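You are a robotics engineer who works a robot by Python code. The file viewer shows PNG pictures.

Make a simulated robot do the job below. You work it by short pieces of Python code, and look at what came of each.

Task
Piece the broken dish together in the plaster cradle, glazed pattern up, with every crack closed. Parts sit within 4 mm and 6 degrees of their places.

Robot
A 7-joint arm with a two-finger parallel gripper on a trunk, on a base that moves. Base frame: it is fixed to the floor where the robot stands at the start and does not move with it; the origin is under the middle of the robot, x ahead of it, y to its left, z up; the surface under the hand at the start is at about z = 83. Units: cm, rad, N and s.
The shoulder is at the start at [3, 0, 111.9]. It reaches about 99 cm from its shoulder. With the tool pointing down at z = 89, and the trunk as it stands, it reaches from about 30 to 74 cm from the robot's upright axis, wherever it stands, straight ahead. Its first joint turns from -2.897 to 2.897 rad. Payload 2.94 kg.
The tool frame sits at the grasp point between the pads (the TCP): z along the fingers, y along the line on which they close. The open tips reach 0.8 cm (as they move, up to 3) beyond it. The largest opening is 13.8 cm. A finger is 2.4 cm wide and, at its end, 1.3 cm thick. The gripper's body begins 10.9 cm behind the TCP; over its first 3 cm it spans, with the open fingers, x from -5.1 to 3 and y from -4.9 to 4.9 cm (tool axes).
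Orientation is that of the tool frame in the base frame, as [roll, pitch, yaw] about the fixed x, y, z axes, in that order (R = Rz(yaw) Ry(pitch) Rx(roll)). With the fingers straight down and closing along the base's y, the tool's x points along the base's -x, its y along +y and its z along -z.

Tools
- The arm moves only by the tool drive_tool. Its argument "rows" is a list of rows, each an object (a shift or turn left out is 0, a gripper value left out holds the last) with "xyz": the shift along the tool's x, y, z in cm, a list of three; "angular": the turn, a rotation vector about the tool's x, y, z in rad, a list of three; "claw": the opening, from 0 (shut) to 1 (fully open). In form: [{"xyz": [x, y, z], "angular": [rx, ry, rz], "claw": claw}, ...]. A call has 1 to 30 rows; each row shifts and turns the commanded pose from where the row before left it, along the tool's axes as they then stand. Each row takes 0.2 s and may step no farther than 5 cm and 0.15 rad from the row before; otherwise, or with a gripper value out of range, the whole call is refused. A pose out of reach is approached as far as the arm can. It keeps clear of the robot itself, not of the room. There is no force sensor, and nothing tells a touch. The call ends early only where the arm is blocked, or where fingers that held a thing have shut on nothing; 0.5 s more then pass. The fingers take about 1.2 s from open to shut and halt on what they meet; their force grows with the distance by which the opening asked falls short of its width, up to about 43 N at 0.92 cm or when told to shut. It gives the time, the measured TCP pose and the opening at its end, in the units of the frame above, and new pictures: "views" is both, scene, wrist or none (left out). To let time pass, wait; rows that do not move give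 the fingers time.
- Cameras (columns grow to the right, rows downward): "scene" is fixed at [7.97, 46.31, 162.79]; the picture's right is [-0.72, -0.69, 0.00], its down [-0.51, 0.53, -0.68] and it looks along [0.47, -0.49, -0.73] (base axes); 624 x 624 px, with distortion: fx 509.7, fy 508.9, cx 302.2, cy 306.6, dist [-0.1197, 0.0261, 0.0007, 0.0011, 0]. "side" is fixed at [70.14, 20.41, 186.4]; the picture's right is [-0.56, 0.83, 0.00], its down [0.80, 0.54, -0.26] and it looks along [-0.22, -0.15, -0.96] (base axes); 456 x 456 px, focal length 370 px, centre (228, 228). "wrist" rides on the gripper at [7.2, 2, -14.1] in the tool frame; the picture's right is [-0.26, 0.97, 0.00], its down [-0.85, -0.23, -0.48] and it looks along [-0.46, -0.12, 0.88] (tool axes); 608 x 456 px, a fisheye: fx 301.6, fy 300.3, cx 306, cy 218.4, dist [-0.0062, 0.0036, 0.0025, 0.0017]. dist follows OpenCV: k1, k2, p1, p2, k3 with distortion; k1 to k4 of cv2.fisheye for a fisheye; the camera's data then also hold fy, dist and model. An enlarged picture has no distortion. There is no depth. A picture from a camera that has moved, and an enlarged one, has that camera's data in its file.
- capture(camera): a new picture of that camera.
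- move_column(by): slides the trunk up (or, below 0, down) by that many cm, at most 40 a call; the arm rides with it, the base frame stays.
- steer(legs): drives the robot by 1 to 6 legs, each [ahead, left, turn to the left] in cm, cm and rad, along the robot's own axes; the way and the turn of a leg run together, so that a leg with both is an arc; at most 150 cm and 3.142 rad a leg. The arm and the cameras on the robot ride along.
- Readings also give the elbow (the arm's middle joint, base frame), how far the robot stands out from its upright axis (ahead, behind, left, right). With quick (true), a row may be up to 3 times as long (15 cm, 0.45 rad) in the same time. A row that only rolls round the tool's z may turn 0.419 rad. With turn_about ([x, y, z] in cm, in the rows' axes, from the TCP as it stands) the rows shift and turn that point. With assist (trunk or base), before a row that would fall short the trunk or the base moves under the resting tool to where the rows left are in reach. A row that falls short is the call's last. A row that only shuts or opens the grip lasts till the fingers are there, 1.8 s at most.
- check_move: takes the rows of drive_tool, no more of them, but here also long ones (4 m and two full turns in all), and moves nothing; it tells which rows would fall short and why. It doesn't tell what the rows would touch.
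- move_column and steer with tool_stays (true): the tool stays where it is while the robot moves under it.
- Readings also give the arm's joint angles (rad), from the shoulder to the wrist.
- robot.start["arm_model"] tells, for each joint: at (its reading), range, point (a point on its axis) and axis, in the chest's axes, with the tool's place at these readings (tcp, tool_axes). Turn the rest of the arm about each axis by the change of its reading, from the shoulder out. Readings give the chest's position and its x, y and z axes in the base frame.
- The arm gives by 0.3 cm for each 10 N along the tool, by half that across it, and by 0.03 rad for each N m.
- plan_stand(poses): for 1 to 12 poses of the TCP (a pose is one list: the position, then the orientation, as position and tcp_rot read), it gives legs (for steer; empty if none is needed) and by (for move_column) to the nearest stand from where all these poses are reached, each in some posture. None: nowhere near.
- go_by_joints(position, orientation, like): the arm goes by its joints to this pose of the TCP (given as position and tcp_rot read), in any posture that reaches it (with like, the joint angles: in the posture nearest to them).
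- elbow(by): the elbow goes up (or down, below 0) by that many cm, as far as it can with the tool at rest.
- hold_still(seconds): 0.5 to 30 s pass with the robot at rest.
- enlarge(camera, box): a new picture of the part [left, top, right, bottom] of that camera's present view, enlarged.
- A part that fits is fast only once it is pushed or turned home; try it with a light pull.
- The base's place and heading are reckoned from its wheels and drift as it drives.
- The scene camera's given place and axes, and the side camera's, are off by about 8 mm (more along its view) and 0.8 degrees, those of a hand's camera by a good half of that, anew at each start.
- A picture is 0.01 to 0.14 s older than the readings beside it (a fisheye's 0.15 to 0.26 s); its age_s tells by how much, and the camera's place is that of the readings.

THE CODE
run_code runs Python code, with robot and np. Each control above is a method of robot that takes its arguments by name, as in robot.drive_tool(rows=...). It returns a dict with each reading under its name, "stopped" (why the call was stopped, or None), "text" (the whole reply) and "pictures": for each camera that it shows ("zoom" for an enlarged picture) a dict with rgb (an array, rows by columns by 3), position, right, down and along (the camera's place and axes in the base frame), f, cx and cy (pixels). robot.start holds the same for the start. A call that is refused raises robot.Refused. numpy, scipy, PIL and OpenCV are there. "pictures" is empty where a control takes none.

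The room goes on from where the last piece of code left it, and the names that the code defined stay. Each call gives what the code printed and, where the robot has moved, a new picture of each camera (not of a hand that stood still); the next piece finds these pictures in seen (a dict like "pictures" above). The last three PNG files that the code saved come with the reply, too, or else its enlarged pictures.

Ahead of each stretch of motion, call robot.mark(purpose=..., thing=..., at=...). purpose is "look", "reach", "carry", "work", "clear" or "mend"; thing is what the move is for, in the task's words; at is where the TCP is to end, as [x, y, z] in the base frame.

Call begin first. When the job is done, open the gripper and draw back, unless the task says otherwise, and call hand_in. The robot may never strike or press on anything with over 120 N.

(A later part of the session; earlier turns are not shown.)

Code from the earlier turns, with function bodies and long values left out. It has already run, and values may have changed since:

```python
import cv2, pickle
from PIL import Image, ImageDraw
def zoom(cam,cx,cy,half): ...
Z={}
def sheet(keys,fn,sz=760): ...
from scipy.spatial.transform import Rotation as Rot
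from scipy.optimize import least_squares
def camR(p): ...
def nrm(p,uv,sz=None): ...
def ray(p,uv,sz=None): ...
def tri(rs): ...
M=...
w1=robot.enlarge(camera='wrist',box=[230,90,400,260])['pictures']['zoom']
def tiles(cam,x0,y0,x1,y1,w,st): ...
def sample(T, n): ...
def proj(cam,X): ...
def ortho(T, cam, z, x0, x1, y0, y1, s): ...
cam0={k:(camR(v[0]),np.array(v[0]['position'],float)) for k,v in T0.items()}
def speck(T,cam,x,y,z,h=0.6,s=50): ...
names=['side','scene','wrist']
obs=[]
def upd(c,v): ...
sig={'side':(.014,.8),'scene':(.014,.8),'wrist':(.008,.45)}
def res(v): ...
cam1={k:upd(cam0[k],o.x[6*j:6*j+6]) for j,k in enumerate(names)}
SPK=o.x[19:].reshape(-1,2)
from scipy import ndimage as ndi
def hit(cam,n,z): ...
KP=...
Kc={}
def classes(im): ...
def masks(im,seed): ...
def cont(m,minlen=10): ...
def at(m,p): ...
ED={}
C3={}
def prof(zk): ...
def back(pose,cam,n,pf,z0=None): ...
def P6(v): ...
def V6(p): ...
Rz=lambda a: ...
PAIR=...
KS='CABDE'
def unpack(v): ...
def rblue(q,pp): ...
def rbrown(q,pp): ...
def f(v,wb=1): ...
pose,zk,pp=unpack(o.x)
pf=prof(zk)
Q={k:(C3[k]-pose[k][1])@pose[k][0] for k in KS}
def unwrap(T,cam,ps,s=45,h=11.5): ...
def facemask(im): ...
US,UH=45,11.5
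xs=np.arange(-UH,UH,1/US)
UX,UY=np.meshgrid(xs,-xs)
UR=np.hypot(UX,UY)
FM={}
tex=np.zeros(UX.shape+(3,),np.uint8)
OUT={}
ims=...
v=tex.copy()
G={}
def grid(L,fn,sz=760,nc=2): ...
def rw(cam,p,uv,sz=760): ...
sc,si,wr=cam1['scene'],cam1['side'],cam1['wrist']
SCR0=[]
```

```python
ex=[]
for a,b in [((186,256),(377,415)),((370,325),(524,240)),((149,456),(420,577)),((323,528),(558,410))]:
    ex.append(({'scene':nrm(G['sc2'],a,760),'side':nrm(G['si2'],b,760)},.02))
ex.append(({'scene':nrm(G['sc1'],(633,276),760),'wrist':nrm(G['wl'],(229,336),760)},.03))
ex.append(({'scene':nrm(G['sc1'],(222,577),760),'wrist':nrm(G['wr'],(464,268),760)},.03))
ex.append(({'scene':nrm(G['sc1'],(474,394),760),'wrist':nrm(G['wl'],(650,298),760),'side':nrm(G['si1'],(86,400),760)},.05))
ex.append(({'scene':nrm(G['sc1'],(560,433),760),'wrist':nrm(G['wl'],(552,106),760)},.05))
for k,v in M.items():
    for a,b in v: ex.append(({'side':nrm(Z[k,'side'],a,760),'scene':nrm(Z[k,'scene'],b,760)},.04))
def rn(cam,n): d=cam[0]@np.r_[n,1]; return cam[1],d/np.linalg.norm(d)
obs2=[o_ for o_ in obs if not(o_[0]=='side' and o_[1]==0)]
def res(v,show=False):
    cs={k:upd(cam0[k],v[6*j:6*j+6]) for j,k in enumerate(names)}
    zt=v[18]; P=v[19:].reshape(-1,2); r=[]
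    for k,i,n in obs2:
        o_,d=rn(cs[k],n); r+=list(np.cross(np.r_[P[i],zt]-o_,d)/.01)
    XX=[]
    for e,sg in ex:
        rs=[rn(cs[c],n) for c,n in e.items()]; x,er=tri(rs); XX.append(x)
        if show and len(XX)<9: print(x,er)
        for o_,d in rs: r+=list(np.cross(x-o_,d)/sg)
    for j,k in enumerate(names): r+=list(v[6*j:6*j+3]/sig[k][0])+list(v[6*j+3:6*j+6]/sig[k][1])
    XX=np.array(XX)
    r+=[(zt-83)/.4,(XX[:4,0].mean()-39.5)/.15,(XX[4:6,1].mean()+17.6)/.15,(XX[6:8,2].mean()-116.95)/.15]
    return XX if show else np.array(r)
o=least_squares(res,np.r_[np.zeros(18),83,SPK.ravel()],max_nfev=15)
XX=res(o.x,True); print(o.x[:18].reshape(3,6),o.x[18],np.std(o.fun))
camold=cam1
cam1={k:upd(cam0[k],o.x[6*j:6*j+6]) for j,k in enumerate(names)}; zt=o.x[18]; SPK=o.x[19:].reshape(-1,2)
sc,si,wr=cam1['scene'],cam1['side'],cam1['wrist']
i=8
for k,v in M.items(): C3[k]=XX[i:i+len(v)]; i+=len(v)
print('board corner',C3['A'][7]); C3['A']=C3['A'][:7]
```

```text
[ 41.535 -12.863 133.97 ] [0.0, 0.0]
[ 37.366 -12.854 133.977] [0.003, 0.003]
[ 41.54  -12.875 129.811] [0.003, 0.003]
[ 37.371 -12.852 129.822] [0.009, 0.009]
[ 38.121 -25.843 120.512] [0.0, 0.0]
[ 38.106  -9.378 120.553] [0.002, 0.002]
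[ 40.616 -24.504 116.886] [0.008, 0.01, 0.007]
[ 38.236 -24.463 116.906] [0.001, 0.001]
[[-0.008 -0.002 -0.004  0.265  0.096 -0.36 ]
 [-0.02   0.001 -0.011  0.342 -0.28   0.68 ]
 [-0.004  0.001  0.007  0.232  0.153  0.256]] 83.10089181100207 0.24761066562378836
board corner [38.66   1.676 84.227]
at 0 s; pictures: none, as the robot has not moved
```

```python
class Prof:
    def __init__(s,m,r0,w): s.m,s.r0,s.w=m,r0,w
    def __call__(s,r,d=0):
        x=(np.asarray(r,float)-s.r0)/s.w
        return s.m*s.w*np.logaddexp(0,x) if d==0 else s.m/(1+np.exp(-x))
def spiral_d(q,pp):
    r=np.hypot(q[:,0],q[:,1]); th=np.arctan2(q[:,1],q[:,0])
    return np.angle(np.exp(1j*(2*np.pi*(r+pp[5]*(r/10)**2)/pp[0]+th-pp[1])))*pp[0]/2/np.pi
def f2(v):
    ps={k:P6(v[6*i:6*i+6]) for i,k in enumerate(KS)}; pf=Prof(v[30],v[31],.08); pp=np.r_[v[32:37],0]; r=[]
    Q={k:(C3[k]-ps[k][1])@ps[k][0] for k in KS}
    for k in KS:
        for c in ('side','scene'):
            r.append(rblue(back(ps[k],cam1[c],ED[k,c]['blue'],pf),pp))
            if k!='C': r.append(rbrown(back(ps[k],cam1[c],ED[k,c]['brown'],pf),pp))
        q=Q[k]; r.append(q[:,2]-pf(np.hypot(q[:,0],q[:,1])))
    r.append([v[2]*10]); r.append(Q['C'][3])
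    for a,i,b,j in PAIR: r.append((Q[a][i]-Q[b][j])*.5)
    return np.concatenate(r)
o=least_squares(f2,np.r_[np.concatenate([V6((pose[k][0],pose[k][1]+[.22,-.05,.14])) for k in KS]),.6,2.9,2.85,3.1,.21,9.73,.14],loss='soft_l1',f_scale=.03,max_nfev=40)
v=o.x; pose={k:P6(v[6*i:6*i+6]) for i,k in enumerate(KS)}; pf=Prof(v[30],v[31],.08); pp=np.r_[v[32:37],0]; print(v[30:],np.std(o.fun))
def outline_from_masks():
    for k in KS:
        ms=[]
        for c in ('side','scene'):
            im=unwrap([Z[k,c]],cam1[c],pose[k]); b,w,rd=facemask(im)
            m=ndi.binary_closing(b|w,iterations=2)
            mc=cv2.morphologyEx(m.astype(np.uint8),cv2.MORPH_CLOSE,cv2.getStructuringElement(cv2.MORPH_ELLIPSE,(61,61)))>0
            m=(m|(mc&(abs(UR-pp[3])<.25)))&(UR<10.7)
            lab,n=ndi.label(m); q=back(pose[k],cam1[c],ED[k,c]['blue'],pf); l=np.bincount(at(lab,np.c_[(q[:,0]+UH)*US,(UH-q[:,1])*US])).argmax()
            ms.append(ndi.binary_fill_holes(lab==l))
        FM[k]=ms[0]&ndi.binary_dilation(ms[1],iterations=3)
        cc=max(cont(FM[k]),key=len); xy=np.c_[cc[:,0]/US-UH,UH-cc[:,1]/US]
        OUT[k]=resamp(ndi.gaussian_filter1d(xy,2,axis=0,mode='wrap'))
def lift(xy): return np.concatenate([xy,pf(np.hypot(xy[...,0],xy[...,1]))[...,None]],-1)
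def resamp(xy,st=.08):
    if np.sum(xy[:,0]*np.roll(xy[:,1],-1)-xy[:,1]*np.roll(xy[:,0],-1))<0: xy=xy[::-1]
    c=np.vstack([xy,xy[:1]]); s=np.r_[0,np.cumsum(np.linalg.norm(np.diff(c,axis=0),axis=1))]; t=np.linspace(0,s[-1],int(s[-1]/st),endpoint=False)
    return lift(np.c_[np.interp(t,s,c[:,0]),np.interp(t,s,c[:,1])])
def innorm(xy):
    t=np.roll(xy,-2,0)-np.roll(xy,2,0); t/=np.linalg.norm(t,axis=1)[:,None]; return np.c_[-t[:,1],t[:,0]]
def model(k):
    xy=OUT[k][:,:2]; P=[xy];N=[innorm(xy)];Ty=[np.zeros(len(xy))]
    Ty[0][(abs(spiral_d(OUT[k],pp))<.36)&(np.hypot(*xy.T)<9.2)|(abs(np.hypot(*xy.T)-pp[3])<.3)]=-1
    er=ndi.binary_erosion(FM[k],iterations=9); ins=lambda p:at(er,np.c_[(p[:,0]+UH)*US,(UH-p[:,1])*US])
    rr=np.sqrt(np.linspace(1,8.5**2,700)); th=pp[1]-2*np.pi*rr/pp[0]; u=np.c_[np.cos(th),np.sin(th)]
    a=np.linspace(0,2*np.pi,500); ub=np.c_[np.cos(a),np.sin(a)]
    for sg in(1,-1):
        p=u*(rr+sg*pp[2])[:,None]; m=ins(p); P.append(p[m]);N.append(sg*u[m]);Ty.append(np.ones(m.sum()))
        p=ub*(pp[3]+sg*pp[4]); m=ins(p); P.append(p[m]);N.append(sg*ub[m]);Ty.append(np.full(m.sum(),2))
    return np.vstack(P),np.vstack(N),np.concatenate(Ty)
def search(T,cam,ps,P,N,Ty,L,sm=.02):
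    s=np.arange(-L-.12,L+.1201,.01); xy=P[:,None]+N[:,None]*s[None,:,None]
    im=sample(T,proj(cam,lift(xy)@ps[0].T+ps[1])).astype(np.float32)+1
    g=ndi.gaussian_filter1d(im[...,1],sm/.01,axis=1,order=1)/.01
    ims=ndi.gaussian_filter1d(im,1.5,axis=1)
    ins=np.roll(ims,-9,1); outs=np.roll(ims,9,1)
    ok=(ins[...,2]/ins[...,0]>.6)&(ins[...,2]/ins[...,0]<.97)&(ins[...,1]/ins[...,0]>.82)&(ins[...,1]/ins[...,0]<1.0)&(ins[...,1]>70)&(outs.sum(-1)>8)
    ok&=np.where(Ty[:,None]==1,outs[...,2]/outs[...,1]>1.3,True)&np.where(Ty[:,None]==2,outs[...,1]/outs[...,0]<.78,True)
    ok&=np.where(Ty[:,None]==0,outs[...,2]/outs[...,0]<1.1,True)&(Ty[:,None]>=0)
    pk=(g>=np.roll(g,1,1))&(g>np.roll(g,-1,1))
    sco=g*ok*pk*(abs(s)<=L)*np.exp(-.5*(s/L)**2); j=np.clip(sco.argmax(1),1,len(s)-2); i=np.arange(len(P))
    good=sco[i,j]>120
    a,b,c=g[i,j-1],g[i,j],g[i,j+1]; ds=s[j]+.01*np.clip(.5*(a-c)/np.minimum(a-2*b+c,-1e-6),-1,1)
    return ds,good
outline_from_masks()
from scipy.spatial import cKDTree
for rep in range(2):
    EO={}
    for k in KS:
        P,N,Ty=model(k)
        for c in ('side','scene'):
            ds,good=search([Z[k,c]],cam1[c],pose[k],P,N,Ty,.1)
            EO[k,c]=(proj(cam1[c],lift(P+N*ds[:,None])@pose[k][0].T+pose[k][1]),good,P,N,Ty)
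    links=[]
    for a in KS:
        for b in KS:
            if a<b:
                _,ga,Pa,Na,Ta=EO[a,'side'];_,gb,Pb,Nb,Tb=EO[b,'side']
                ia=np.where(ga&(Ta==0)&(np.hypot(*Pa.T)<10.2))[0]; ib=np.where(gb&(Tb==0))[0]
                d,j=cKDTree(Pb[ib]).query(Pa[ia]); m=(d<.25)&((Na[ia]*Nb[ib[j]]).sum(1)<-.95)
                if m.sum(): links.append((a,b,ia[m],ib[j][m]))
    def f3(v):
        ps={k:P6(v[6*i:6*i+6]) for i,k in enumerate(KS)}; pf=Prof(v[30],v[31],.08); pp=np.r_[v[32:37],0]; r=[];QQ={}
        for k in KS:
            for c in ('side','scene'):
                n,g,P,N,Ty=EO[k,c]; q=QQ[k,c]=back(ps[k],cam1[c],n,pf)
                r+=[rblue(q[g&(Ty==1)],pp),rbrown(q[g&(Ty==2)],pp)]
                m=g&(Ty==0)&(np.hypot(*P.T)>10.3)&((P*N).sum(1)<-10); r.append(np.hypot(q[m,0],q[m,1])-v[37])
            m=g&EO[k,'side'][1]&(Ty==0); r.append(((QQ[k,'side']-QQ[k,'scene'])[m,:2]*N[m]).sum(1))
        for a,b,ia,ib in links: r.append(((QQ[a,'side'][ia]-QQ[b,'side'][ib])[:,:2]*EO[a,'side'][3][ia]).sum(1)-v[38])
        r.append([v[2]*10]); return np.concatenate(r)
    o=least_squares(f3,np.r_[v[:37],10.44,.05],loss='soft_l1',f_scale=.02,max_nfev=20)
    v=o.x; pose={k:P6(v[6*i:6*i+6]) for i,k in enumerate(KS)}; pf=Prof(v[30],v[31],.08); pp=np.r_[v[32:37],0]; print(v[30:],np.std(o.fun))
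    outline_from_masks()
RD=v[37]
for k in KS:
    P,N,Ty=model(k); n=len(OUT[k]); ds,good=search([Z[k,'side']],cam1['side'],pose[k],P[:n],N[:n],Ty[:n],.08)
    d=np.interp(np.arange(n),np.where(good)[0],ds[good],period=n); d=ndi.median_filter(d,5,mode='wrap')
    OUT[k]=lift(P[:n]+N[:n]*d[:,None])
    q=np.c_[UX[FM[k]],UY[FM[k]],pf(UR[FM[k]])][::20]
    print(k,V6(pose[k]),'tilt',np.degrees(np.arccos(pose[k][0][2,2])),'rest angle',np.degrees(np.arctan2(-pose[k][0][2,1],-pose[k][0][2,0])),'low top',(q@pose[k][0].T+pose[k][1])[:,2].min(),d.mean())
MOD={k:model(k) for k in KS}
im=np.full((1035,1035,3),255,np.uint8)
for i in range(-11,12):
    cv2.line(im,(int((i+UH)*US),0),(int((i+UH)*US),1035),(225,225,225) if i else (150,150,150));cv2.line(im,(0,int((i+UH)*US)),(1035,int((i+UH)*US)),(225,225,225) if i else (150,150,150))
for k,col in zip(KS,[(0,0,0),(255,0,0),(0,150,0),(0,0,255),(200,0,200)]):
    cv2.polylines(im,[np.round(np.c_[(OUT[k][:,0]+UH)*US,(UH-OUT[k][:,1])*US]*16).astype(np.int32)],True,col,1,cv2.LINE_AA,4)
Image.fromarray(im).save('asm.png')
```

```text
[0.604 2.948 2.841 3.091 0.213 9.709 0.142] 0.01376426828392061
[ 0.6    2.982  2.845  3.079  0.218  9.71   0.179 10.405  0.037] 0.008746964614375888
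[ 0.6    2.983  2.845  3.08   0.218  9.709  0.179 10.405  0.037] 0.008604910269507403
C [ 0.001  0.001 -0.    60.617  6.246 84.969] tilt 0.04259403549625849 rest angle -42.61251094422917 low top 84.96771577518781 0.009889441415387931
A [ 0.469 -0.389  1.58  46.002 15.21  86.455] tilt 31.281205198774174 rest angle -176.2374266844152 low top 84.85799883295735 0.006178902490635685
B [ 0.474  0.355  1.457 40.87  25.401 86.403] tilt 30.91160770066479 rest angle -96.03346490640449 low top 84.87253002405465 0.0018222662220823004
D [-0.024  0.542  0.373 54.827 22.592 86.411] tilt 30.8963944877684 rest angle -8.36416951460593 low top 84.88156089285718 0.0007059689030838927
E [-0.428 -0.406  1.428 82.941 18.628 86.389] tilt 30.915697213787606 rest angle 91.46014368257042 low top 84.85860933209048 0.009419496614688267
at 0 s; pictures: asm.png
```

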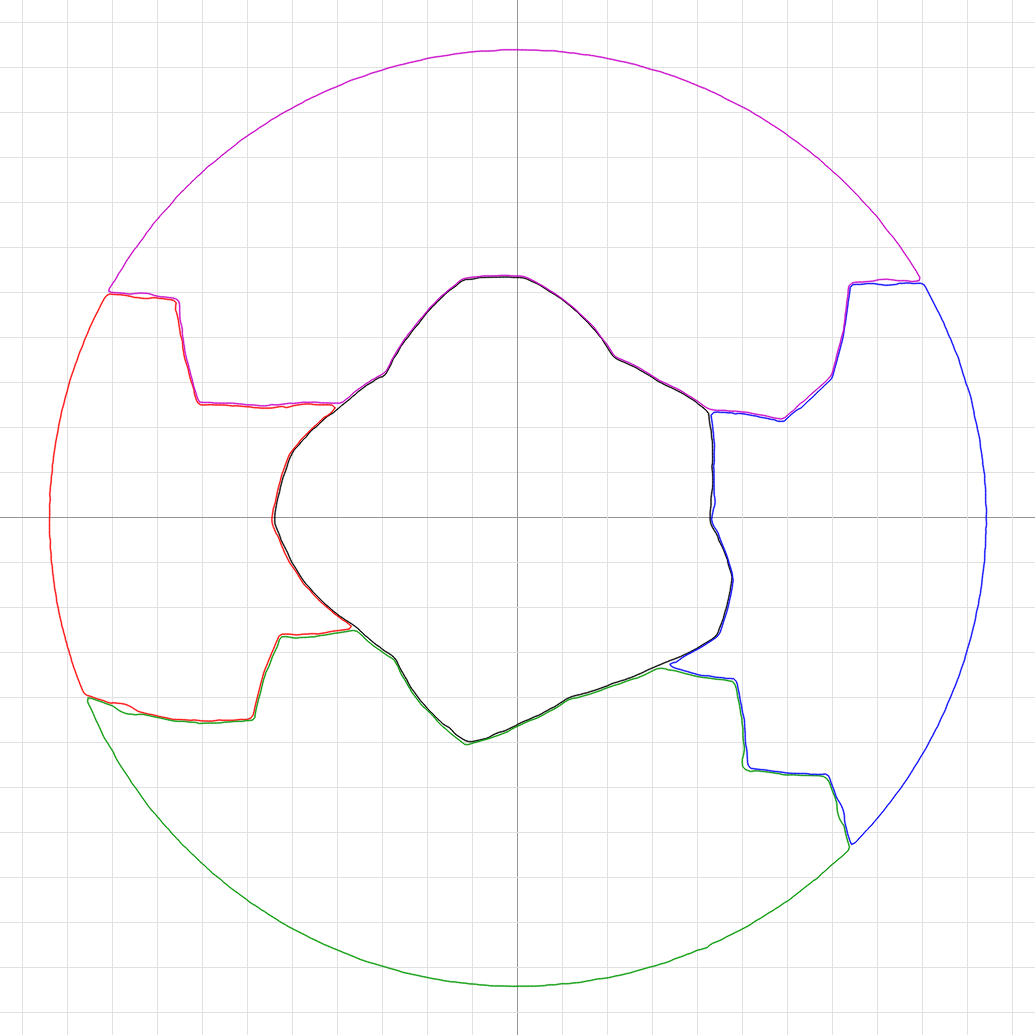

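```python
def circ_edge(T,cam,c,L=.15,n=180):
    a=np.linspace(0,2*np.pi,n,endpoint=False); s=np.arange(-L-.1,L+.1,.01); u=np.c_[np.cos(a),np.sin(a),0*a]
    im=0
    for da in(-.01,0,.01):
        uu=np.c_[np.cos(a+da),np.sin(a+da),0*a]; im=im+sample(T,proj(cam,c[:3]+uu[:,None]*(c[3]+s)[None,:,None])).astype(float)/3
    g=np.abs(ndi.gaussian_filter1d(im[...,2],2.5,axis=1,order=1))*100*(abs(s)<=L); j=g.argmax(1); m=g.max(1)>60
    return proj(cam,c[:3]+u*(c[3]+s[j])[:,None])[m]
KT={'side':[Z['K','side']],'scene':[Z['K','scene']],'wrist':[w1]}
for nm,dd in KP.items():
    N={c:(nrm(Z['K',c],v_,760) if c!='wrist' else nrm(w1,v_)) for c,v_ in dd.items()}
    f=lambda v:np.concatenate([np.linalg.norm(hit(cam1[c],N[c],v[2])[:,:2]-v[:2],axis=1)-v[3] for c in N])
    x=least_squares(f,[49,-19,87,8],loss='soft_l1',f_scale=.02).x
    for it in range(2):
        N={c:circ_edge(KT[c],cam1[c],x) for c in KT}; o=least_squares(f,x,loss='cauchy',f_scale=.02); x=o.x
    print(nm,x,np.median(abs(o.fun)),len(o.fun)); Kc[nm]=x
ZB=84.27; TH=.7
def H(R,t): M_=np.eye(4);M_[:3,:3]=R;M_[:3,3]=t;return M_
def RT(M_): return M_[:3,:3],M_[:3,3]
def rd(r): return H(Rot.from_euler('xyz',r['tcp_rot']).as_matrix(),r['position'])
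inv=np.linalg.inv
ty=XX[5]-XX[4]; ty/=np.linalg.norm(ty); tx=(XX[1]-XX[0]+XX[3]-XX[2]); tx-=ty*(tx@ty); tx/=np.linalg.norm(tx)
Tw0=H(np.stack([tx,ty,np.cross(tx,ty)],1),[39.44,XX[4:6,1].mean(),116.9+.8]); print(Tw0)
HE=inv(Tw0)@H(*cam1['wrist']); print(HE)
GF=(XX[:8]-Tw0[:3,3])@Tw0[:3,:3]; print(GF)
robot.mark(purpose='reach',thing='centre shard of the dish',at=[44.6,-2.5,117.8])
r=robot.steer(legs=[[5,15,0]]); print(r['text'])
```

```text
in [ 49.385 -19.168  87.89    8.323] 0.00968035179378468 466
out [ 49.385 -19.167  87.892   8.925] 0.0005049211826184674 520
bot [ 49.37  -19.16   84.67    2.959] 0.010498430732088782 403
[[ -1.     -0.001  -0.002  39.44 ]
 [ -0.001   1.      0.002 -17.61 ]
 [  0.002   0.002  -1.    117.7  ]
 [  0.      0.      0.      1.   ]]
[[ -0.256  -0.849  -0.461   7.106]
 [  0.967  -0.221  -0.129   2.185]
 [  0.008  -0.479   0.878 -14.326]
 [  0.      0.      0.      1.   ]]
[[ -2.064   4.786 -16.263]
 [  2.105   4.799 -16.261]
 [ -2.078   4.764 -12.104]
 [  2.091   4.791 -12.106]
 [  1.333  -8.224  -2.829]
 [  1.333   8.24   -2.829]
 [ -1.171  -6.897   0.794]
 [  1.208  -6.854   0.779]]
t: 2.2
position: [44.27, -2.92, 117.79]
tcp_rot: [3.141, -0.001, 3.137]
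opening: 13.8
joint angles: [0.063, 0.061, -0.408, 1.688, 0.024, 1.398, -0.475]
elbow: [13.07, 12.95, 147.64]
trunk travel left (down, up): [-34.0, 11.4]
robot x, y, heading: [4.69, 15.01, -0.007]
stands out: [44.6, 28.3, 28.3, 28.3]
chest position: [4.83, 14.94, 111.84]
chest axes: [[1.0, -0.0046, 0.0], [0.0046, 1.0, -0.0002], [0.0, 0.0002, 1.0]]
at 2 s; pictures: scene, wrist, side
```

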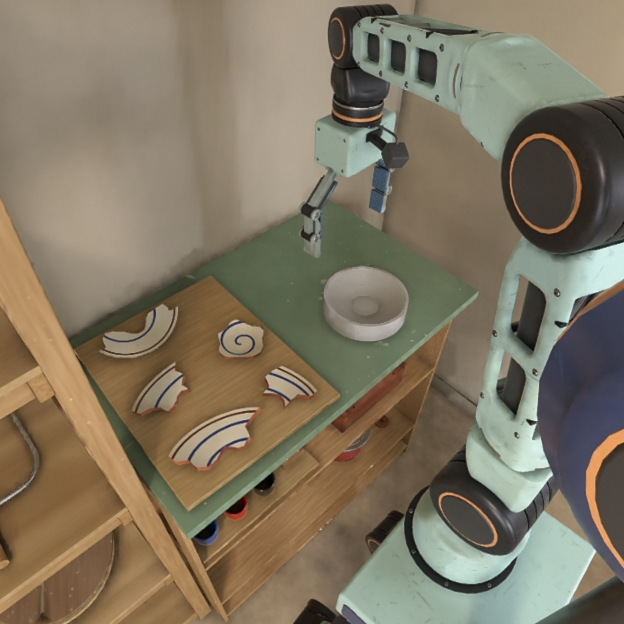

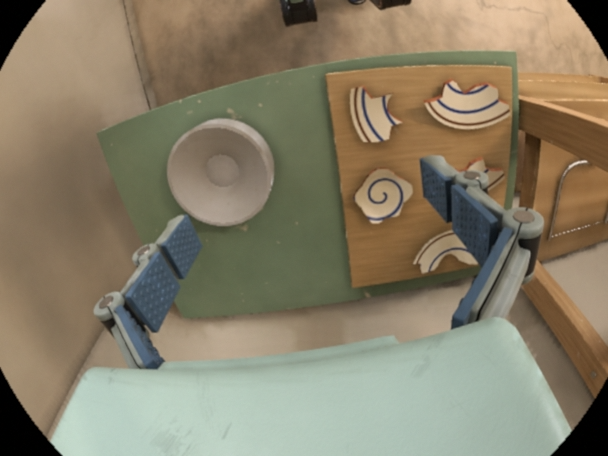

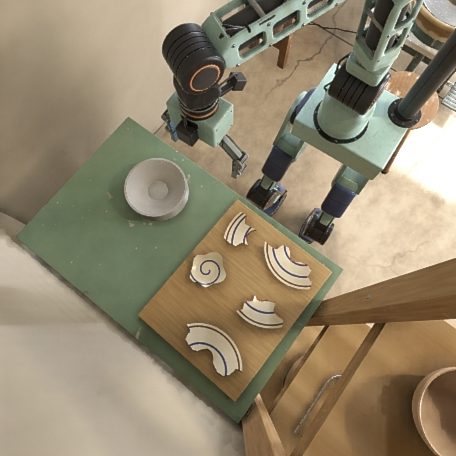

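```python
def topix(camn,n):
    n=np.atleast_2d(n); r=np.linalg.norm(n,axis=1,keepdims=True)+1e-9
    if camn=='wrist':
        t=np.arctan(r); td=t*(1-.0062*t**2+.0036*t**4+.0025*t**6+.0017*t**8); return n/r*td*[301.6,300.3]+[306,218.4]
    if camn=='scene': return n*(1-.1197*r**2+.0261*r**4)*[509.7,508.9]+[302.2,306.6]
    return n*370.4+228
DIM={'scene':(624,624),'side':(456,456),'wrist':(608,456)}
def shots(camn,cam,X,wmax=None,pad=6):
    W_,H_=DIM[camn]; uv=topix(camn,proj(cam,X)); uv=uv[(uv[:,0]>0)&(uv[:,1]>0)&(uv[:,0]<W_)&(uv[:,1]<(H_ if camn!='wrist' else 375))]
    if camn=='wrist': uv=uv[np.hypot(uv[:,0]-306,uv[:,1]-218)<300]
    if len(uv)<min(10,len(X)): return []
    a=np.maximum(uv.min(0)-pad,0);b=np.minimum(uv.max(0)+pad,[W_,H_]); w=int(min(max(max(b-a)+1,max(W_,H_)/6),wmax or {'wrist':210,'scene':140,'side':100}[camn]))
    c=(a+b)/2; a=np.minimum(a,c-w/2); b=np.maximum(b,a+w)
    return tiles(camn,a[0],a[1],b[0]-1e-3,b[1]-1e-3,w,w*.8)
def W3(ps,q): return q@ps[0].T+ps[1]
def dT(v,c): R=Rot.from_rotvec(v[:3]).as_matrix(); return H(R,c-R@c+v[3:6])
def mkobs(T,cam,ps,mod,L,sub=1):
    P,N,Ty=[a[::sub] for a in mod]; ds,g=search(T,cam,ps,P,N,Ty,L,sm=.025)
    X=W3(ps,lift(P)); rr=P/np.linalg.norm(P,axis=1)[:,None]; nn=np.c_[-rr*pf(np.hypot(*P.T),1)[:,None],np.ones(len(P))]@ps[0].T
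    vv=cam[1]-X; dist=np.linalg.norm(vv,axis=1); g&=(vv*nn).sum(1)/dist/np.linalg.norm(nn,axis=1)>.2
    P,N,ds,Ty=P[g],N[g],ds[g],Ty[g]; tg=np.c_[-N[:,1],N[:,0]]; e=P+N*ds[:,None]
    a=(W3(ps,lift(e))-cam[1])@cam[0]; b=(W3(ps,lift(e+.02*tg))-cam[1])@cam[0]; pl=np.cross(a,b); pl/=np.linalg.norm(pl,axis=1)[:,None]
    return lift(P),pl,Ty
def locate(cam,items,specks=None,Ls=(.6,.3,.12,.08)):
    # items: list of (tiles,pose,model)
    for L in Ls:
        Xs=[];PL=[]
        for T,ps,mod in items:
            if not T: continue
            q,pl,Ty=mkobs(T,cam,ps,mod,L,2); Xs.append(W3(ps,q));PL.append(pl)
        if specks:
            for X_,n in specks:
                d=np.r_[n,1]; a=np.cross(d,[0,1,0]);a/=np.linalg.norm(a);b=np.cross(d,a);b/=np.linalg.norm(b)
                Xs.append(np.array([X_,X_]*10));PL.append(np.array([a,b]*10))
        Xs=np.vstack(Xs);PL=np.vstack(PL);c=Xs.mean(0)
        def f(v):
            R,t=RT(dT(v,c)@H(*cam)); return np.r_[(((Xs-t)@R)*PL).sum(1),v[:3]*1,v[3:]*.02]
        o=least_squares(f,np.zeros(6),loss='cauchy',f_scale=L/4); cam=RT(dT(o.x,c)@H(*cam))
    print('locate n',len(Xs),'med',np.median(abs(o.fun)).round(4)); return cam
def track(k,ps,views,Ls=(.6,.3,.12,.08),verbose=True):
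    for L in Ls:
        ob=[(mkobs(T,cam,ps,MOD[k],L),cam) for T,cam in views if T]; c=W3(ps,OUT[k]).mean(0)
        def f(v):
            p=RT(dT(v,c)@H(*ps)); return np.concatenate([(((W3(p,q)-cam[1])@cam[0])*pl).sum(1) for (q,pl,Ty),cam in ob]+[v[:3]*.3,v[3:]*.05])
        o=least_squares(f,np.zeros(6),loss='cauchy',f_scale=L/4); ps=RT(dT(o.x,c)@H(*ps))
    if verbose: print('track',k,'n',[len(a[0][0]) for a in ob],'of',len(MOD[k][0]),'med',np.median(abs(o.fun)).round(4))
    return ps
def show(M_): return np.r_[M_[:3,3],np.degrees(Rot.from_matrix(M_[:3,:3]).as_euler('xyz'))]
def diff(A,B): return np.r_[A[:3,3]-B[:3,3],np.degrees(Rot.from_matrix(A[:3,:3]@B[:3,:3].T).as_rotvec())]
cur={k:pose[k] for k in KS}; LOG=[]; OFF=np.eye(4)
def where(r,keys,usespecks=False):
    global Tw,OFF,WT
    cam=RT(OFF@rd(r)@HE); WT={k:shots('wrist',cam,W3(cur[k],OUT[k])) for k in keys}
    cam=locate(cam,[(WT[k],cur[k],MOD[k]) for k in keys])
    Tw=H(*cam)@inv(HE); LOG.append(({k:v for k,v in r.items() if k!='pictures'},H(*cam))); print('tool in W',show(Tw),'minus reading',diff(Tw,rd(r)))
    OFF=H(np.eye(3),Tw[:3,3]-rd(r)[:3,3]); return Tw
where(r,'CAB')
from scipy.spatial.transform import Slerp, RotationSpline
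def path(T0_,wps,claw=None,vmax=3.5,wmax=.13,blend=4.,c0=None):
    # polyline through waypoints with rounded corners, eased
    Ts=[T0_]+list(wps); P=np.array([T[:3,3] for T in Ts]); Rs=Rot.from_matrix([T[:3,:3] for T in Ts])
    seg=np.maximum(np.maximum(np.linalg.norm(np.diff(P,axis=0),axis=1)/vmax,(Rs[1:]*Rs[:-1].inv()).magnitude()/wmax),1e-3); s=np.r_[0,np.cumsum(seg)]
    n=int(min(30,max(2,np.ceil(s[-1]*1.25+1)))); u=np.linspace(0,1,401); vel=np.minimum(1,np.minimum(u,1-u)/.2+.02); cs=np.cumsum(vel);cs=(cs-cs[0])/(cs[-1]-cs[0])
    tt=np.interp(np.linspace(0,1,n+1),u,cs)*s[-1]; sl=Slerp(s,Rs); out=[]
    for t in tt:
        h=min(blend/vmax/2,t,s[-1]-t); w=np.clip(t+np.linspace(-h,h,9),0,s[-1])
        out.append(H(sl(w).mean().as_matrix(),[np.interp(w,s,P[:,i]).mean() for i in range(3)]))
    rows=[]
    for i,(a,b) in enumerate(zip(out[:-1],out[1:])):
        d=inv(a)@b; row={'xyz':d[:3,3].tolist(),'angular':Rot.from_matrix(d[:3,:3]).as_rotvec().tolist()}
        if claw is not None and i>=(c0 or 0)*n: row['claw']=float(claw)
        rows.append(row)
    return rows
def frame(y,z,p): y=np.array(y,float);z=np.array(z,float);z/=np.linalg.norm(z);y-=z*(y@z);y/=np.linalg.norm(y); return H(np.stack([np.cross(y,z),y,z],1),p)
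def tr(x,y,z): return H(np.eye(3),[x,y,z])
# centre shard: tip frame in dish coordinates
al=np.radians(6); u=np.array([np.cos(al),np.sin(al),0]); lat=np.array([-u[1],u[0],0]); l0=.15
m=abs(OUT['C']@lat-l0)<1.2; qs=OUT['C'][m]; qa=qs[(qs@u).argmin()]; qb=qs[(qs@u).argmax()]; print(qa,qb,qa@u,qb@u)
pa=u*(qa@u)+lat*l0+[0,0,1.44-.42]; pb=u*(qb@u)+lat*l0+[0,0,.95-.45]
TIP={'C':frame(pb-pa,np.cross(lat,pb-pa),(pa+pb)/2)}; print(show(H(*cur['C'])@TIP['C']),np.linalg.norm(pb-pa))
Tt=H(*cur['C'])@TIP['C']@tr(0,0,-2.4-3.5)
rows=path(Tw,[tr(0,0,4)@Tt,Tt],claw=11.2/13.8); print(len(rows),robot.check_move(rows=rows)['text'])
```

```text
locate n 1169 med 0.0049
tool in W [ 44.226  -2.992 117.664 179.8    -0.131 179.863] minus reading [-0.044 -0.072 -0.126  0.166  0.073  0.126]
[-5.403 -0.117  1.453] [4.319 1.706 0.997] -5.385422888861647 4.473946745201622
[  60.149    6.347   85.73  -176.953   -0.032   95.999] 9.873072955320893
17 every row is in reach
at 2 s; pictures: scene, wrist, side, 100_zoom.png, 101_zoom.png, 102_zoom.png
```

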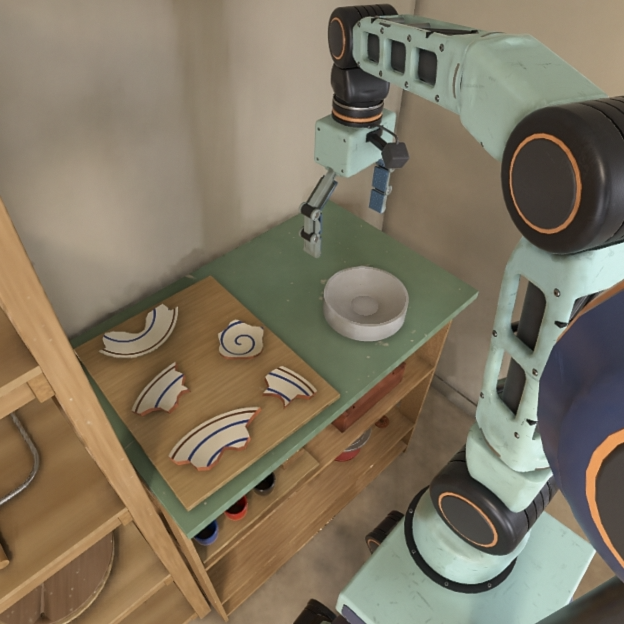

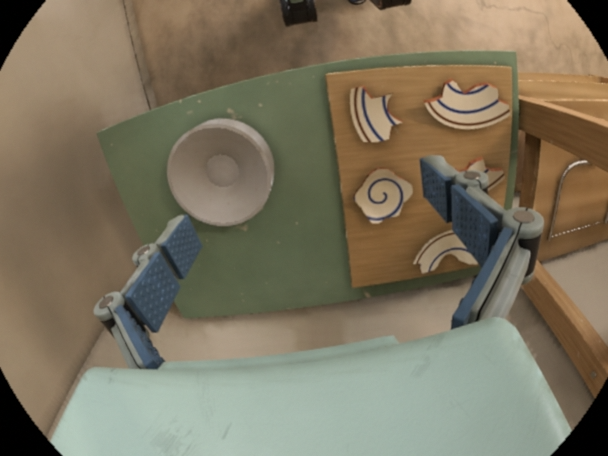

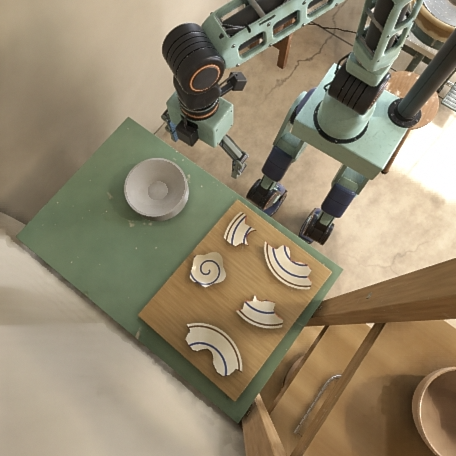

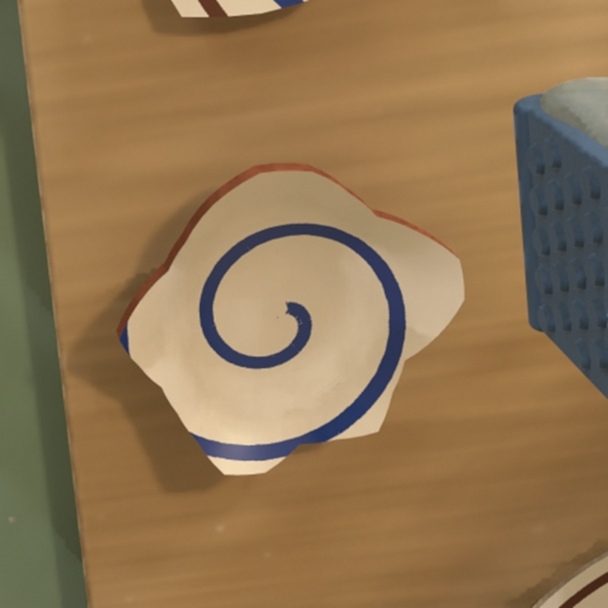

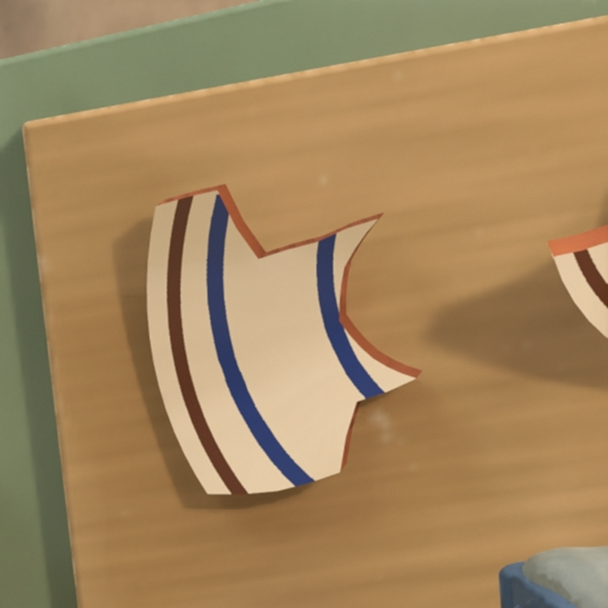

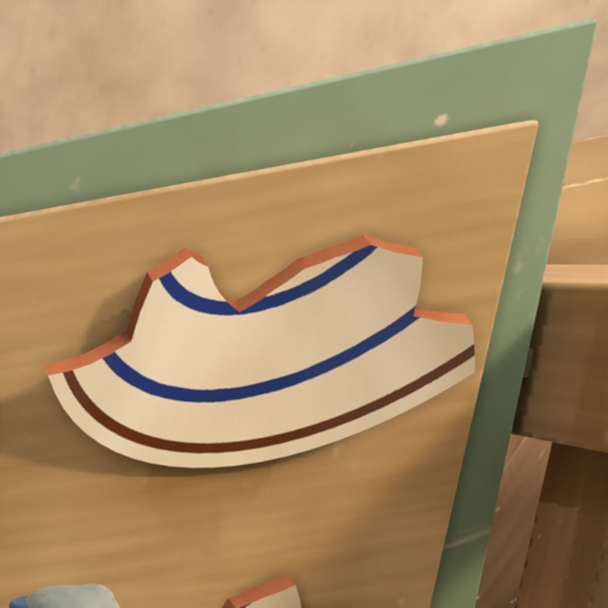

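```python
robot.mark(purpose='reach',thing='centre shard of the dish',at=Tt[:3,3].tolist())
r=robot.drive_tool(rows=rows); print(r['text'])
where(r,'C'); print('err',diff(Tw,Tt))
HC=RT(HE)
def fingerpics(op,zt_):
    L=[]
    for sg in(-1,1):
        X=np.array([[x,sg*(op/2+y),z] for x in(-1.3,1.4) for y in(0,2.2) for z in(zt_+.4,zt_-4.6)]); uv=topix('wrist',proj(HC,X)); c=(uv.min(0)+uv.max(0))/2
        L.append(zoom('wrist',c[0],c[1],max(51,(uv.max(0)-uv.min(0)).max()/2+3)))
    return L
FP=fingerpics(r['opening'],2); grid(FP,'f.png')
```

```text
t: 5.8
position: [60.64, 6.42, 91.88]
tcp_rot: [-3.089, 0.003, 1.677]
opening: 11.19
joint angles: [-0.155, 0.721, -0.438, 1.557, 0.318, 0.99, 1.084]
elbow: [33.81, 17.39, 136.73]
joints allow a turn about the tool's z of: [2.443, -5.061]
trunk travel left (down, up): [-34.0, 11.4]
robot x, y, heading: [4.7, 15.05, -0.007]
stands out: [64.1, 28.3, 28.3, 28.3]
chest position: [4.83, 14.96, 111.84]
chest axes: [[1.0, -0.0046, 0.0001], [0.0046, 1.0, 0.0], [-0.0001, 0.0, 1.0]]
locate n 327 med 0.0041
tool in W [  60.583    6.237   92.309 -176.968    0.041   96.116] minus reading [-0.057 -0.183  0.429  0.129  0.033  0.031]
err [ 0.122 -0.14   0.687 -0.071 -0.023  0.117]
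at 6 s; pictures: scene, wrist, side, f.png
```

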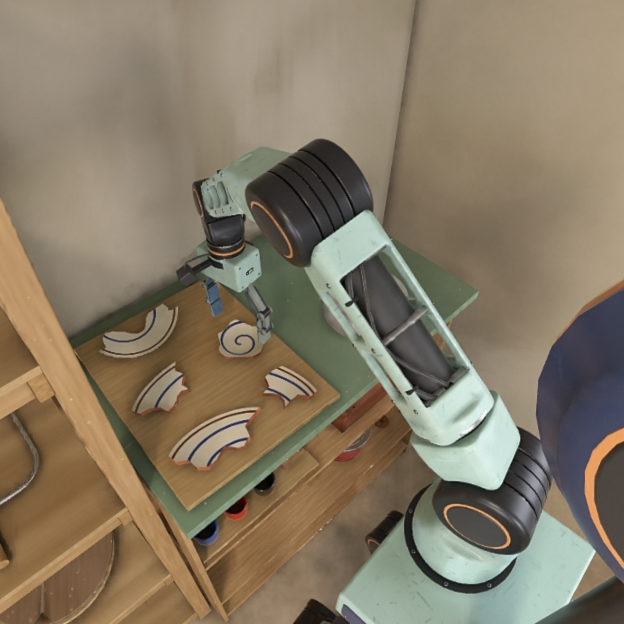

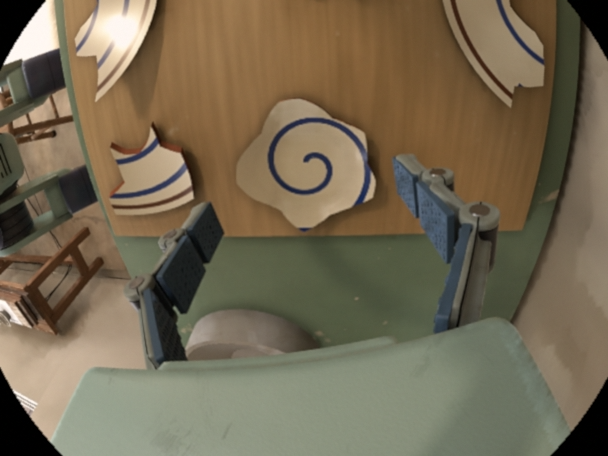

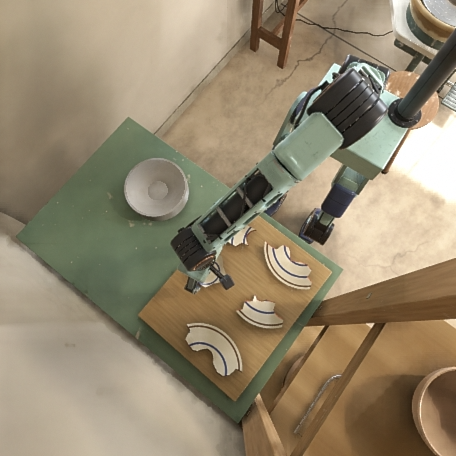

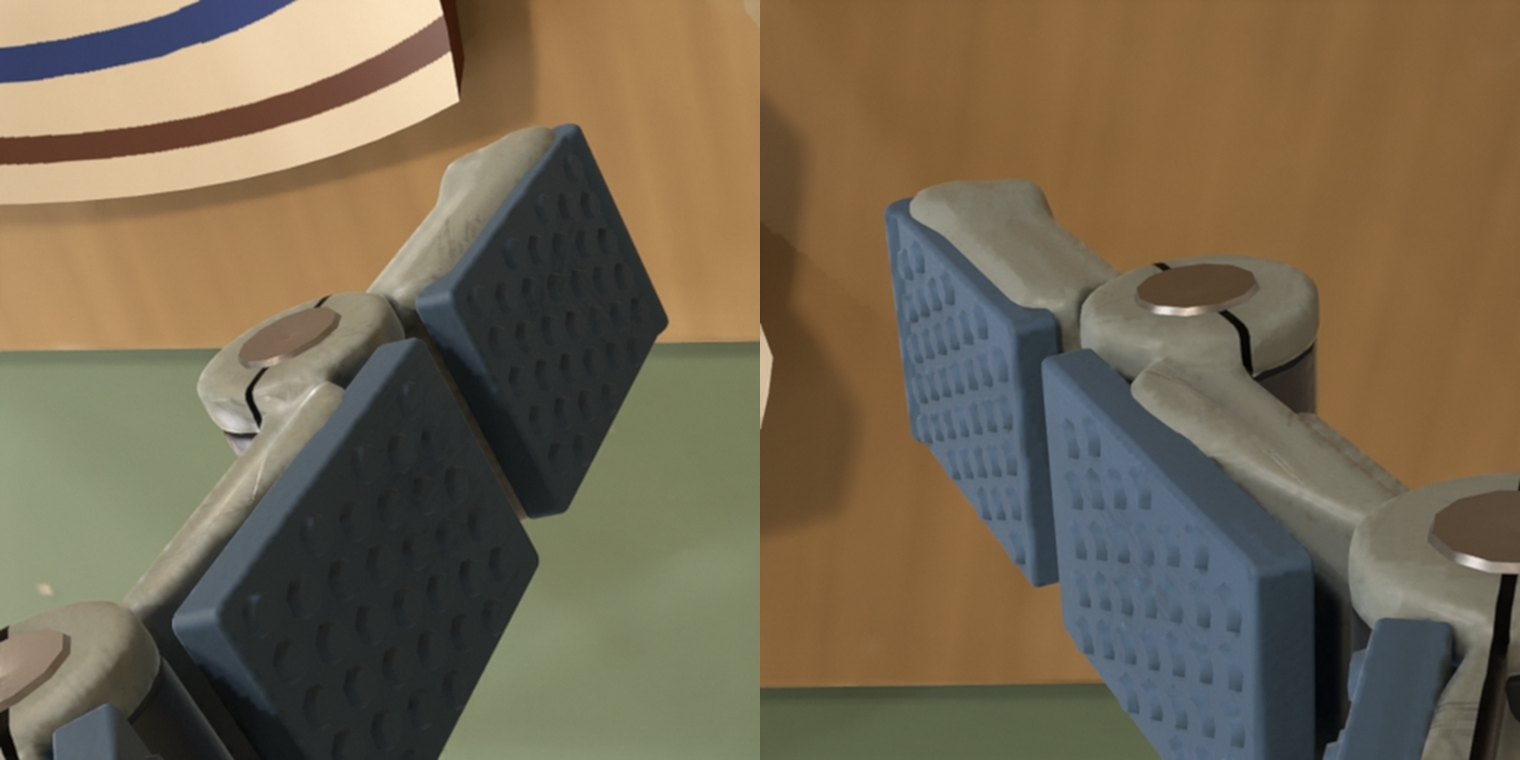

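```python
def onx(p,uv,x):
    o_,d=rw(HC,p,uv); return o_+d*(x-o_[0])/d[0]
print('pins',onx(FP[0],(289,336),1.333),onx(FP[1],(437,286),1.333))
print('tips',onx(FP[0],(579,124),1.2),onx(FP[0],(668,323),-1.18),onx(FP[1],(125,206),1.2),onx(FP[1],(152,437),-1.18))
print('tips0',onx(G['wl'],(552,106),1.2),onx(G['wl'],(650,298),-1.18),onx(G['wr'],(101,185),1.2),onx(G['wr'],(117,417),-1.18))
def fixedzoom(camn,X,half=None):
    c=topix(camn,proj(cam1[camn],X))[0]; return zoom(camn,c[0],c[1],half or {'scene':52,'side':38}[camn])
def drawpts(p,cam,X,sz=760,col=(255,0,0),im=None,rad=2):
    if im is None: im=cv2.resize(p['rgb'],(sz,sz),interpolation=cv2.INTER_CUBIC)
    uv=(proj(cam,X)*p['f']+[p['cx'],p['cy']])*sz/p['rgb'].shape[0]-.5
    for a in np.atleast_2d(uv):
        if abs(a).max()<5000: cv2.circle(im,(int(round(a[0])),int(round(a[1]))),rad,col,-1)
    return im
pins=np.array([onx(FP[0],(289,336),1.333),onx(FP[1],(437,286),1.333),onx(FP[0],(579,124),1.2),onx(FP[1],(125,206),1.2),onx(FP[1],(152,437),-1.18)])
X=W3(RT(Tw),pins); a=fixedzoom('scene',X.mean(0)); b=fixedzoom('side',X.mean(0))
grid([drawpts(a,sc,X),drawpts(b,si,X)],'f.png')
where(r,'CAE')
```

```text
pins [ 1.333 -6.921 -1.726] [ 1.333  6.953 -1.741]
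tips [ 1.2   -5.552  1.853] [-1.18  -5.604  1.889] [1.2   5.585 1.827] [-1.18   5.568  1.835]
tips0 [ 1.2   -6.863  0.796] [-1.18  -6.891  0.801] [1.2   6.896 0.788] [-1.18   6.859  0.712]
locate n 912 med 0.0047
tool in W [  60.586    6.237   92.288 -176.913    0.112   96.143] minus reading [-0.054 -0.183  0.408  0.052  0.08   0.058]
at 6 s; pictures: f.png
```

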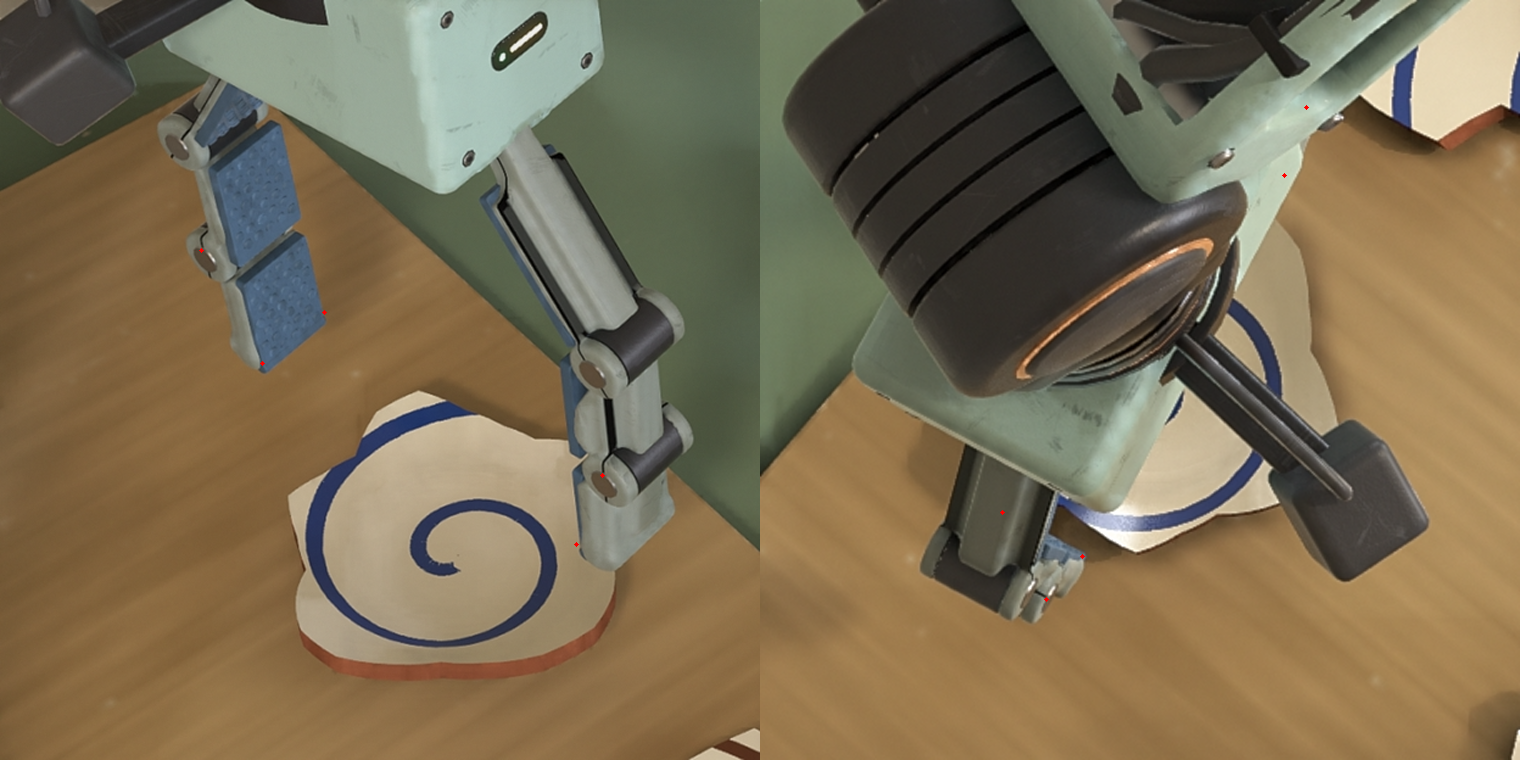

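```python
r=robot.hold_still(seconds=0.5); print(r['text'])
where(r,'CAE')
X=W3(RT(Tw),pins); a=fixedzoom('scene',X.mean(0)); b=fixedzoom('side',X.mean(0))
grid([drawpts(a,sc,X),drawpts(b,si,X)],'f.png')
```

```text
t: 6.3
position: [60.67, 6.43, 91.9]
tcp_rot: [-3.089, 0.003, 1.679]
opening: 11.19
joint angles: [-0.155, 0.719, -0.438, 1.559, 0.318, 0.988, 1.084]
elbow: [33.86, 17.3, 137.13]
trunk travel left (down, up): [-34.0, 11.4]
robot x, y, heading: [4.7, 15.05, -0.007]
stands out: [64.2, 28.3, 28.3, 28.3]
chest position: [4.84, 14.96, 111.84]
chest axes: [[1.0, -0.0046, 0.0], [0.0046, 1.0, 0.0], [0.0, 0.0, 1.0]]
locate n 909 med 0.0049
tool in W [  60.509    6.317   91.95  -177.023    0.168   96.183] minus reading [-0.161 -0.113  0.05   0.008 -0.036 -0.016]
at 6 s; pictures: scene, wrist, side, f.png
```

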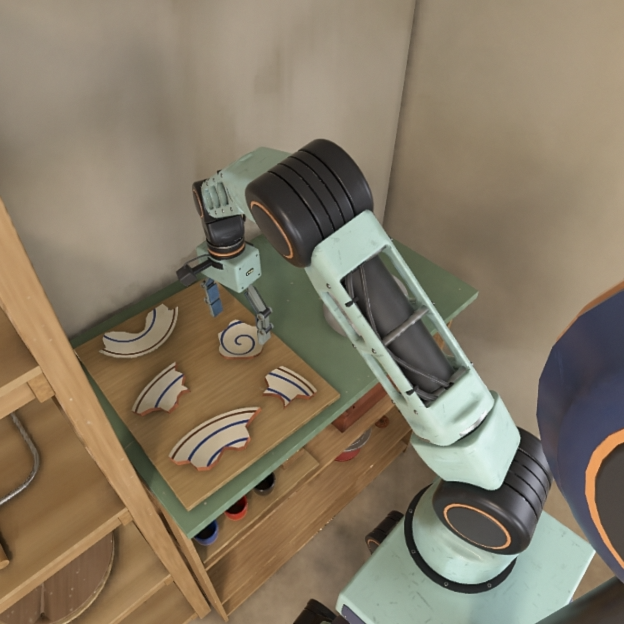

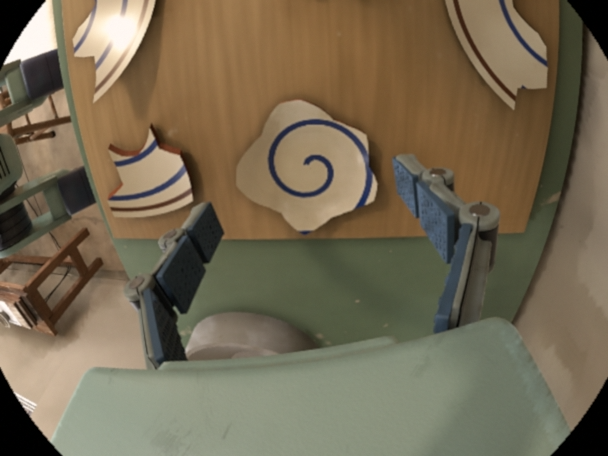

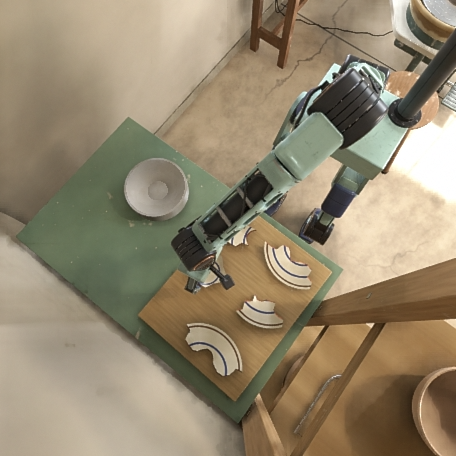

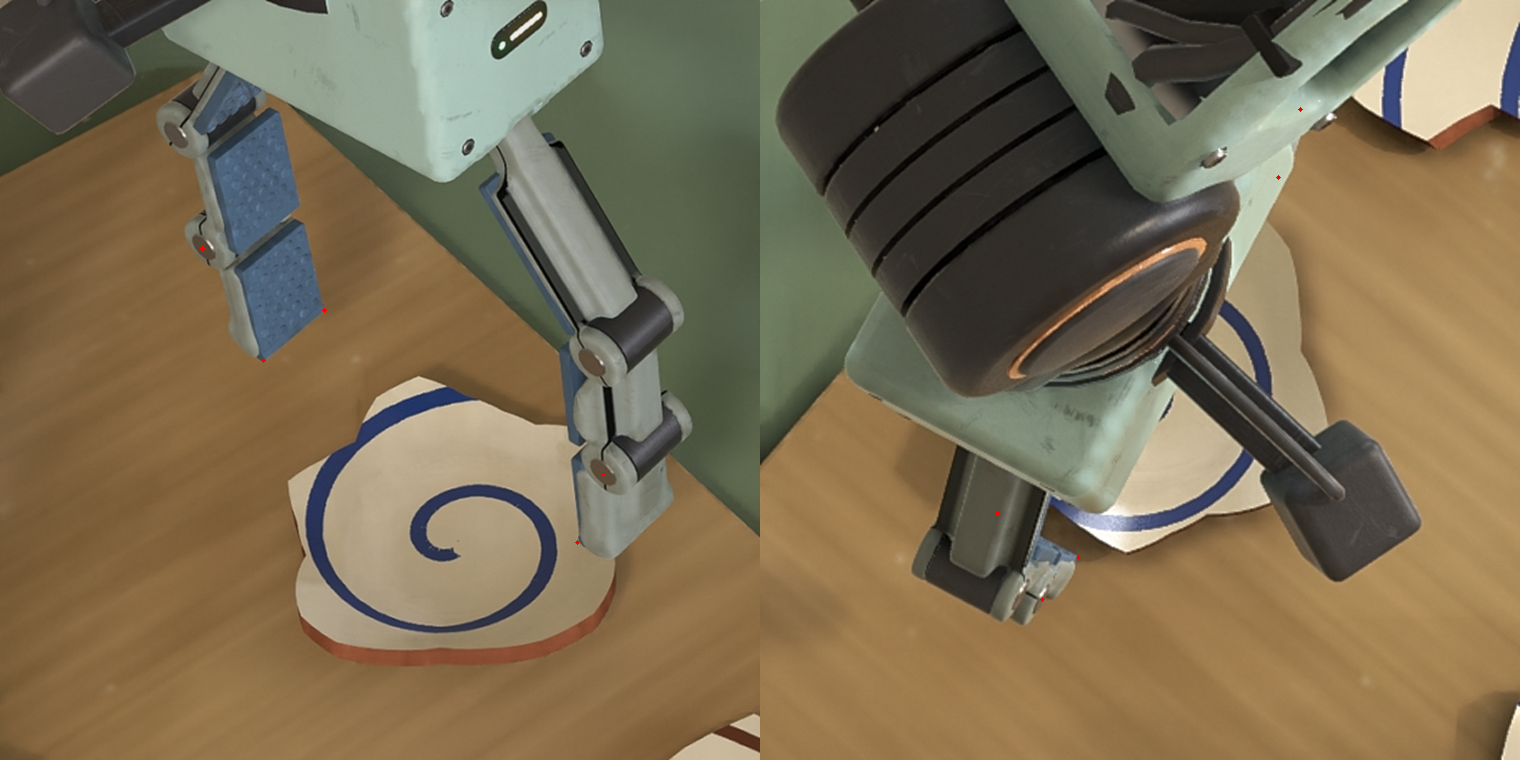

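```python
def tipz(op): return 3.0-6.9+np.sqrt(6.9**2-(op/2-1.85)**2)
def go(wps,claw=None,settle=2,**kw):
    global r,Tw
    rows=path(Tw,wps,claw=claw,**kw); rows=(rows+[{}]*settle)[:30]
    r=robot.drive_tool(rows=rows); Tw=wps[-1].copy()
    print('t',r['t'],'stopped',r['stopped'],'op',r['opening'],'reading-target',diff(rd(r),Tw),'q',r['joint angles'])
    if r['stopped']: print(r['text']); raise RuntimeError('stopped')
def grip(op):
    global r
    r=robot.drive_tool(rows=[{'claw':max(0,op/13.8)},{},{}]); print('grip',r['t'],r['stopped'],r['opening'])
Tg=H(*cur['C'])@TIP['C']@tr(0,0,-tipz(9.8))
robot.mark(purpose='reach',thing='centre shard of the dish',at=Tg[:3,3].tolist())
go([Tg],vmax=1.2); where(r,'CA'); e=diff(Tw,Tg); print('err',e)
if abs(e[:3]).max()<.16:
    grip(9.87-.5); where(r,'AE')
    def held(k,fixed=('scene',),ps=None,Ls=(.6,.3,.12,.08)):
        cam=RT(Tw@HE); ps=ps or cur[k]; X=W3(ps,OUT[k])
        views=[(shots('wrist',cam,X),cam)]+[(shots(c,cam1[c],X),cam1[c]) for c in fixed]
        return track(k,ps,views,Ls)
    p=held('C'); print('moved',diff(H(*p),H(*cur['C']))); INH=inv(Tw)@H(*p)
FP=fingerpics(r['opening'],2.3); grid(FP,'f.png')
```

```text
t 8.0 stopped None op 11.19 reading-target [ 0.25   0.201 -0.296 -0.199 -0.055 -0.258] q [-0.14, 0.777, -0.412, 1.588, 0.347, 0.901, 1.066]
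locate n 572 med 0.0047
tool in W [  60.236    6.43    87.794 -177.153   -0.017   95.949] minus reading [-0.284 -0.13   0.074  0.205 -0.147  0.208]
err [-0.034  0.072 -0.221  0.006 -0.201 -0.051]
at 8 s; pictures: scene, wrist, side, f.png
```

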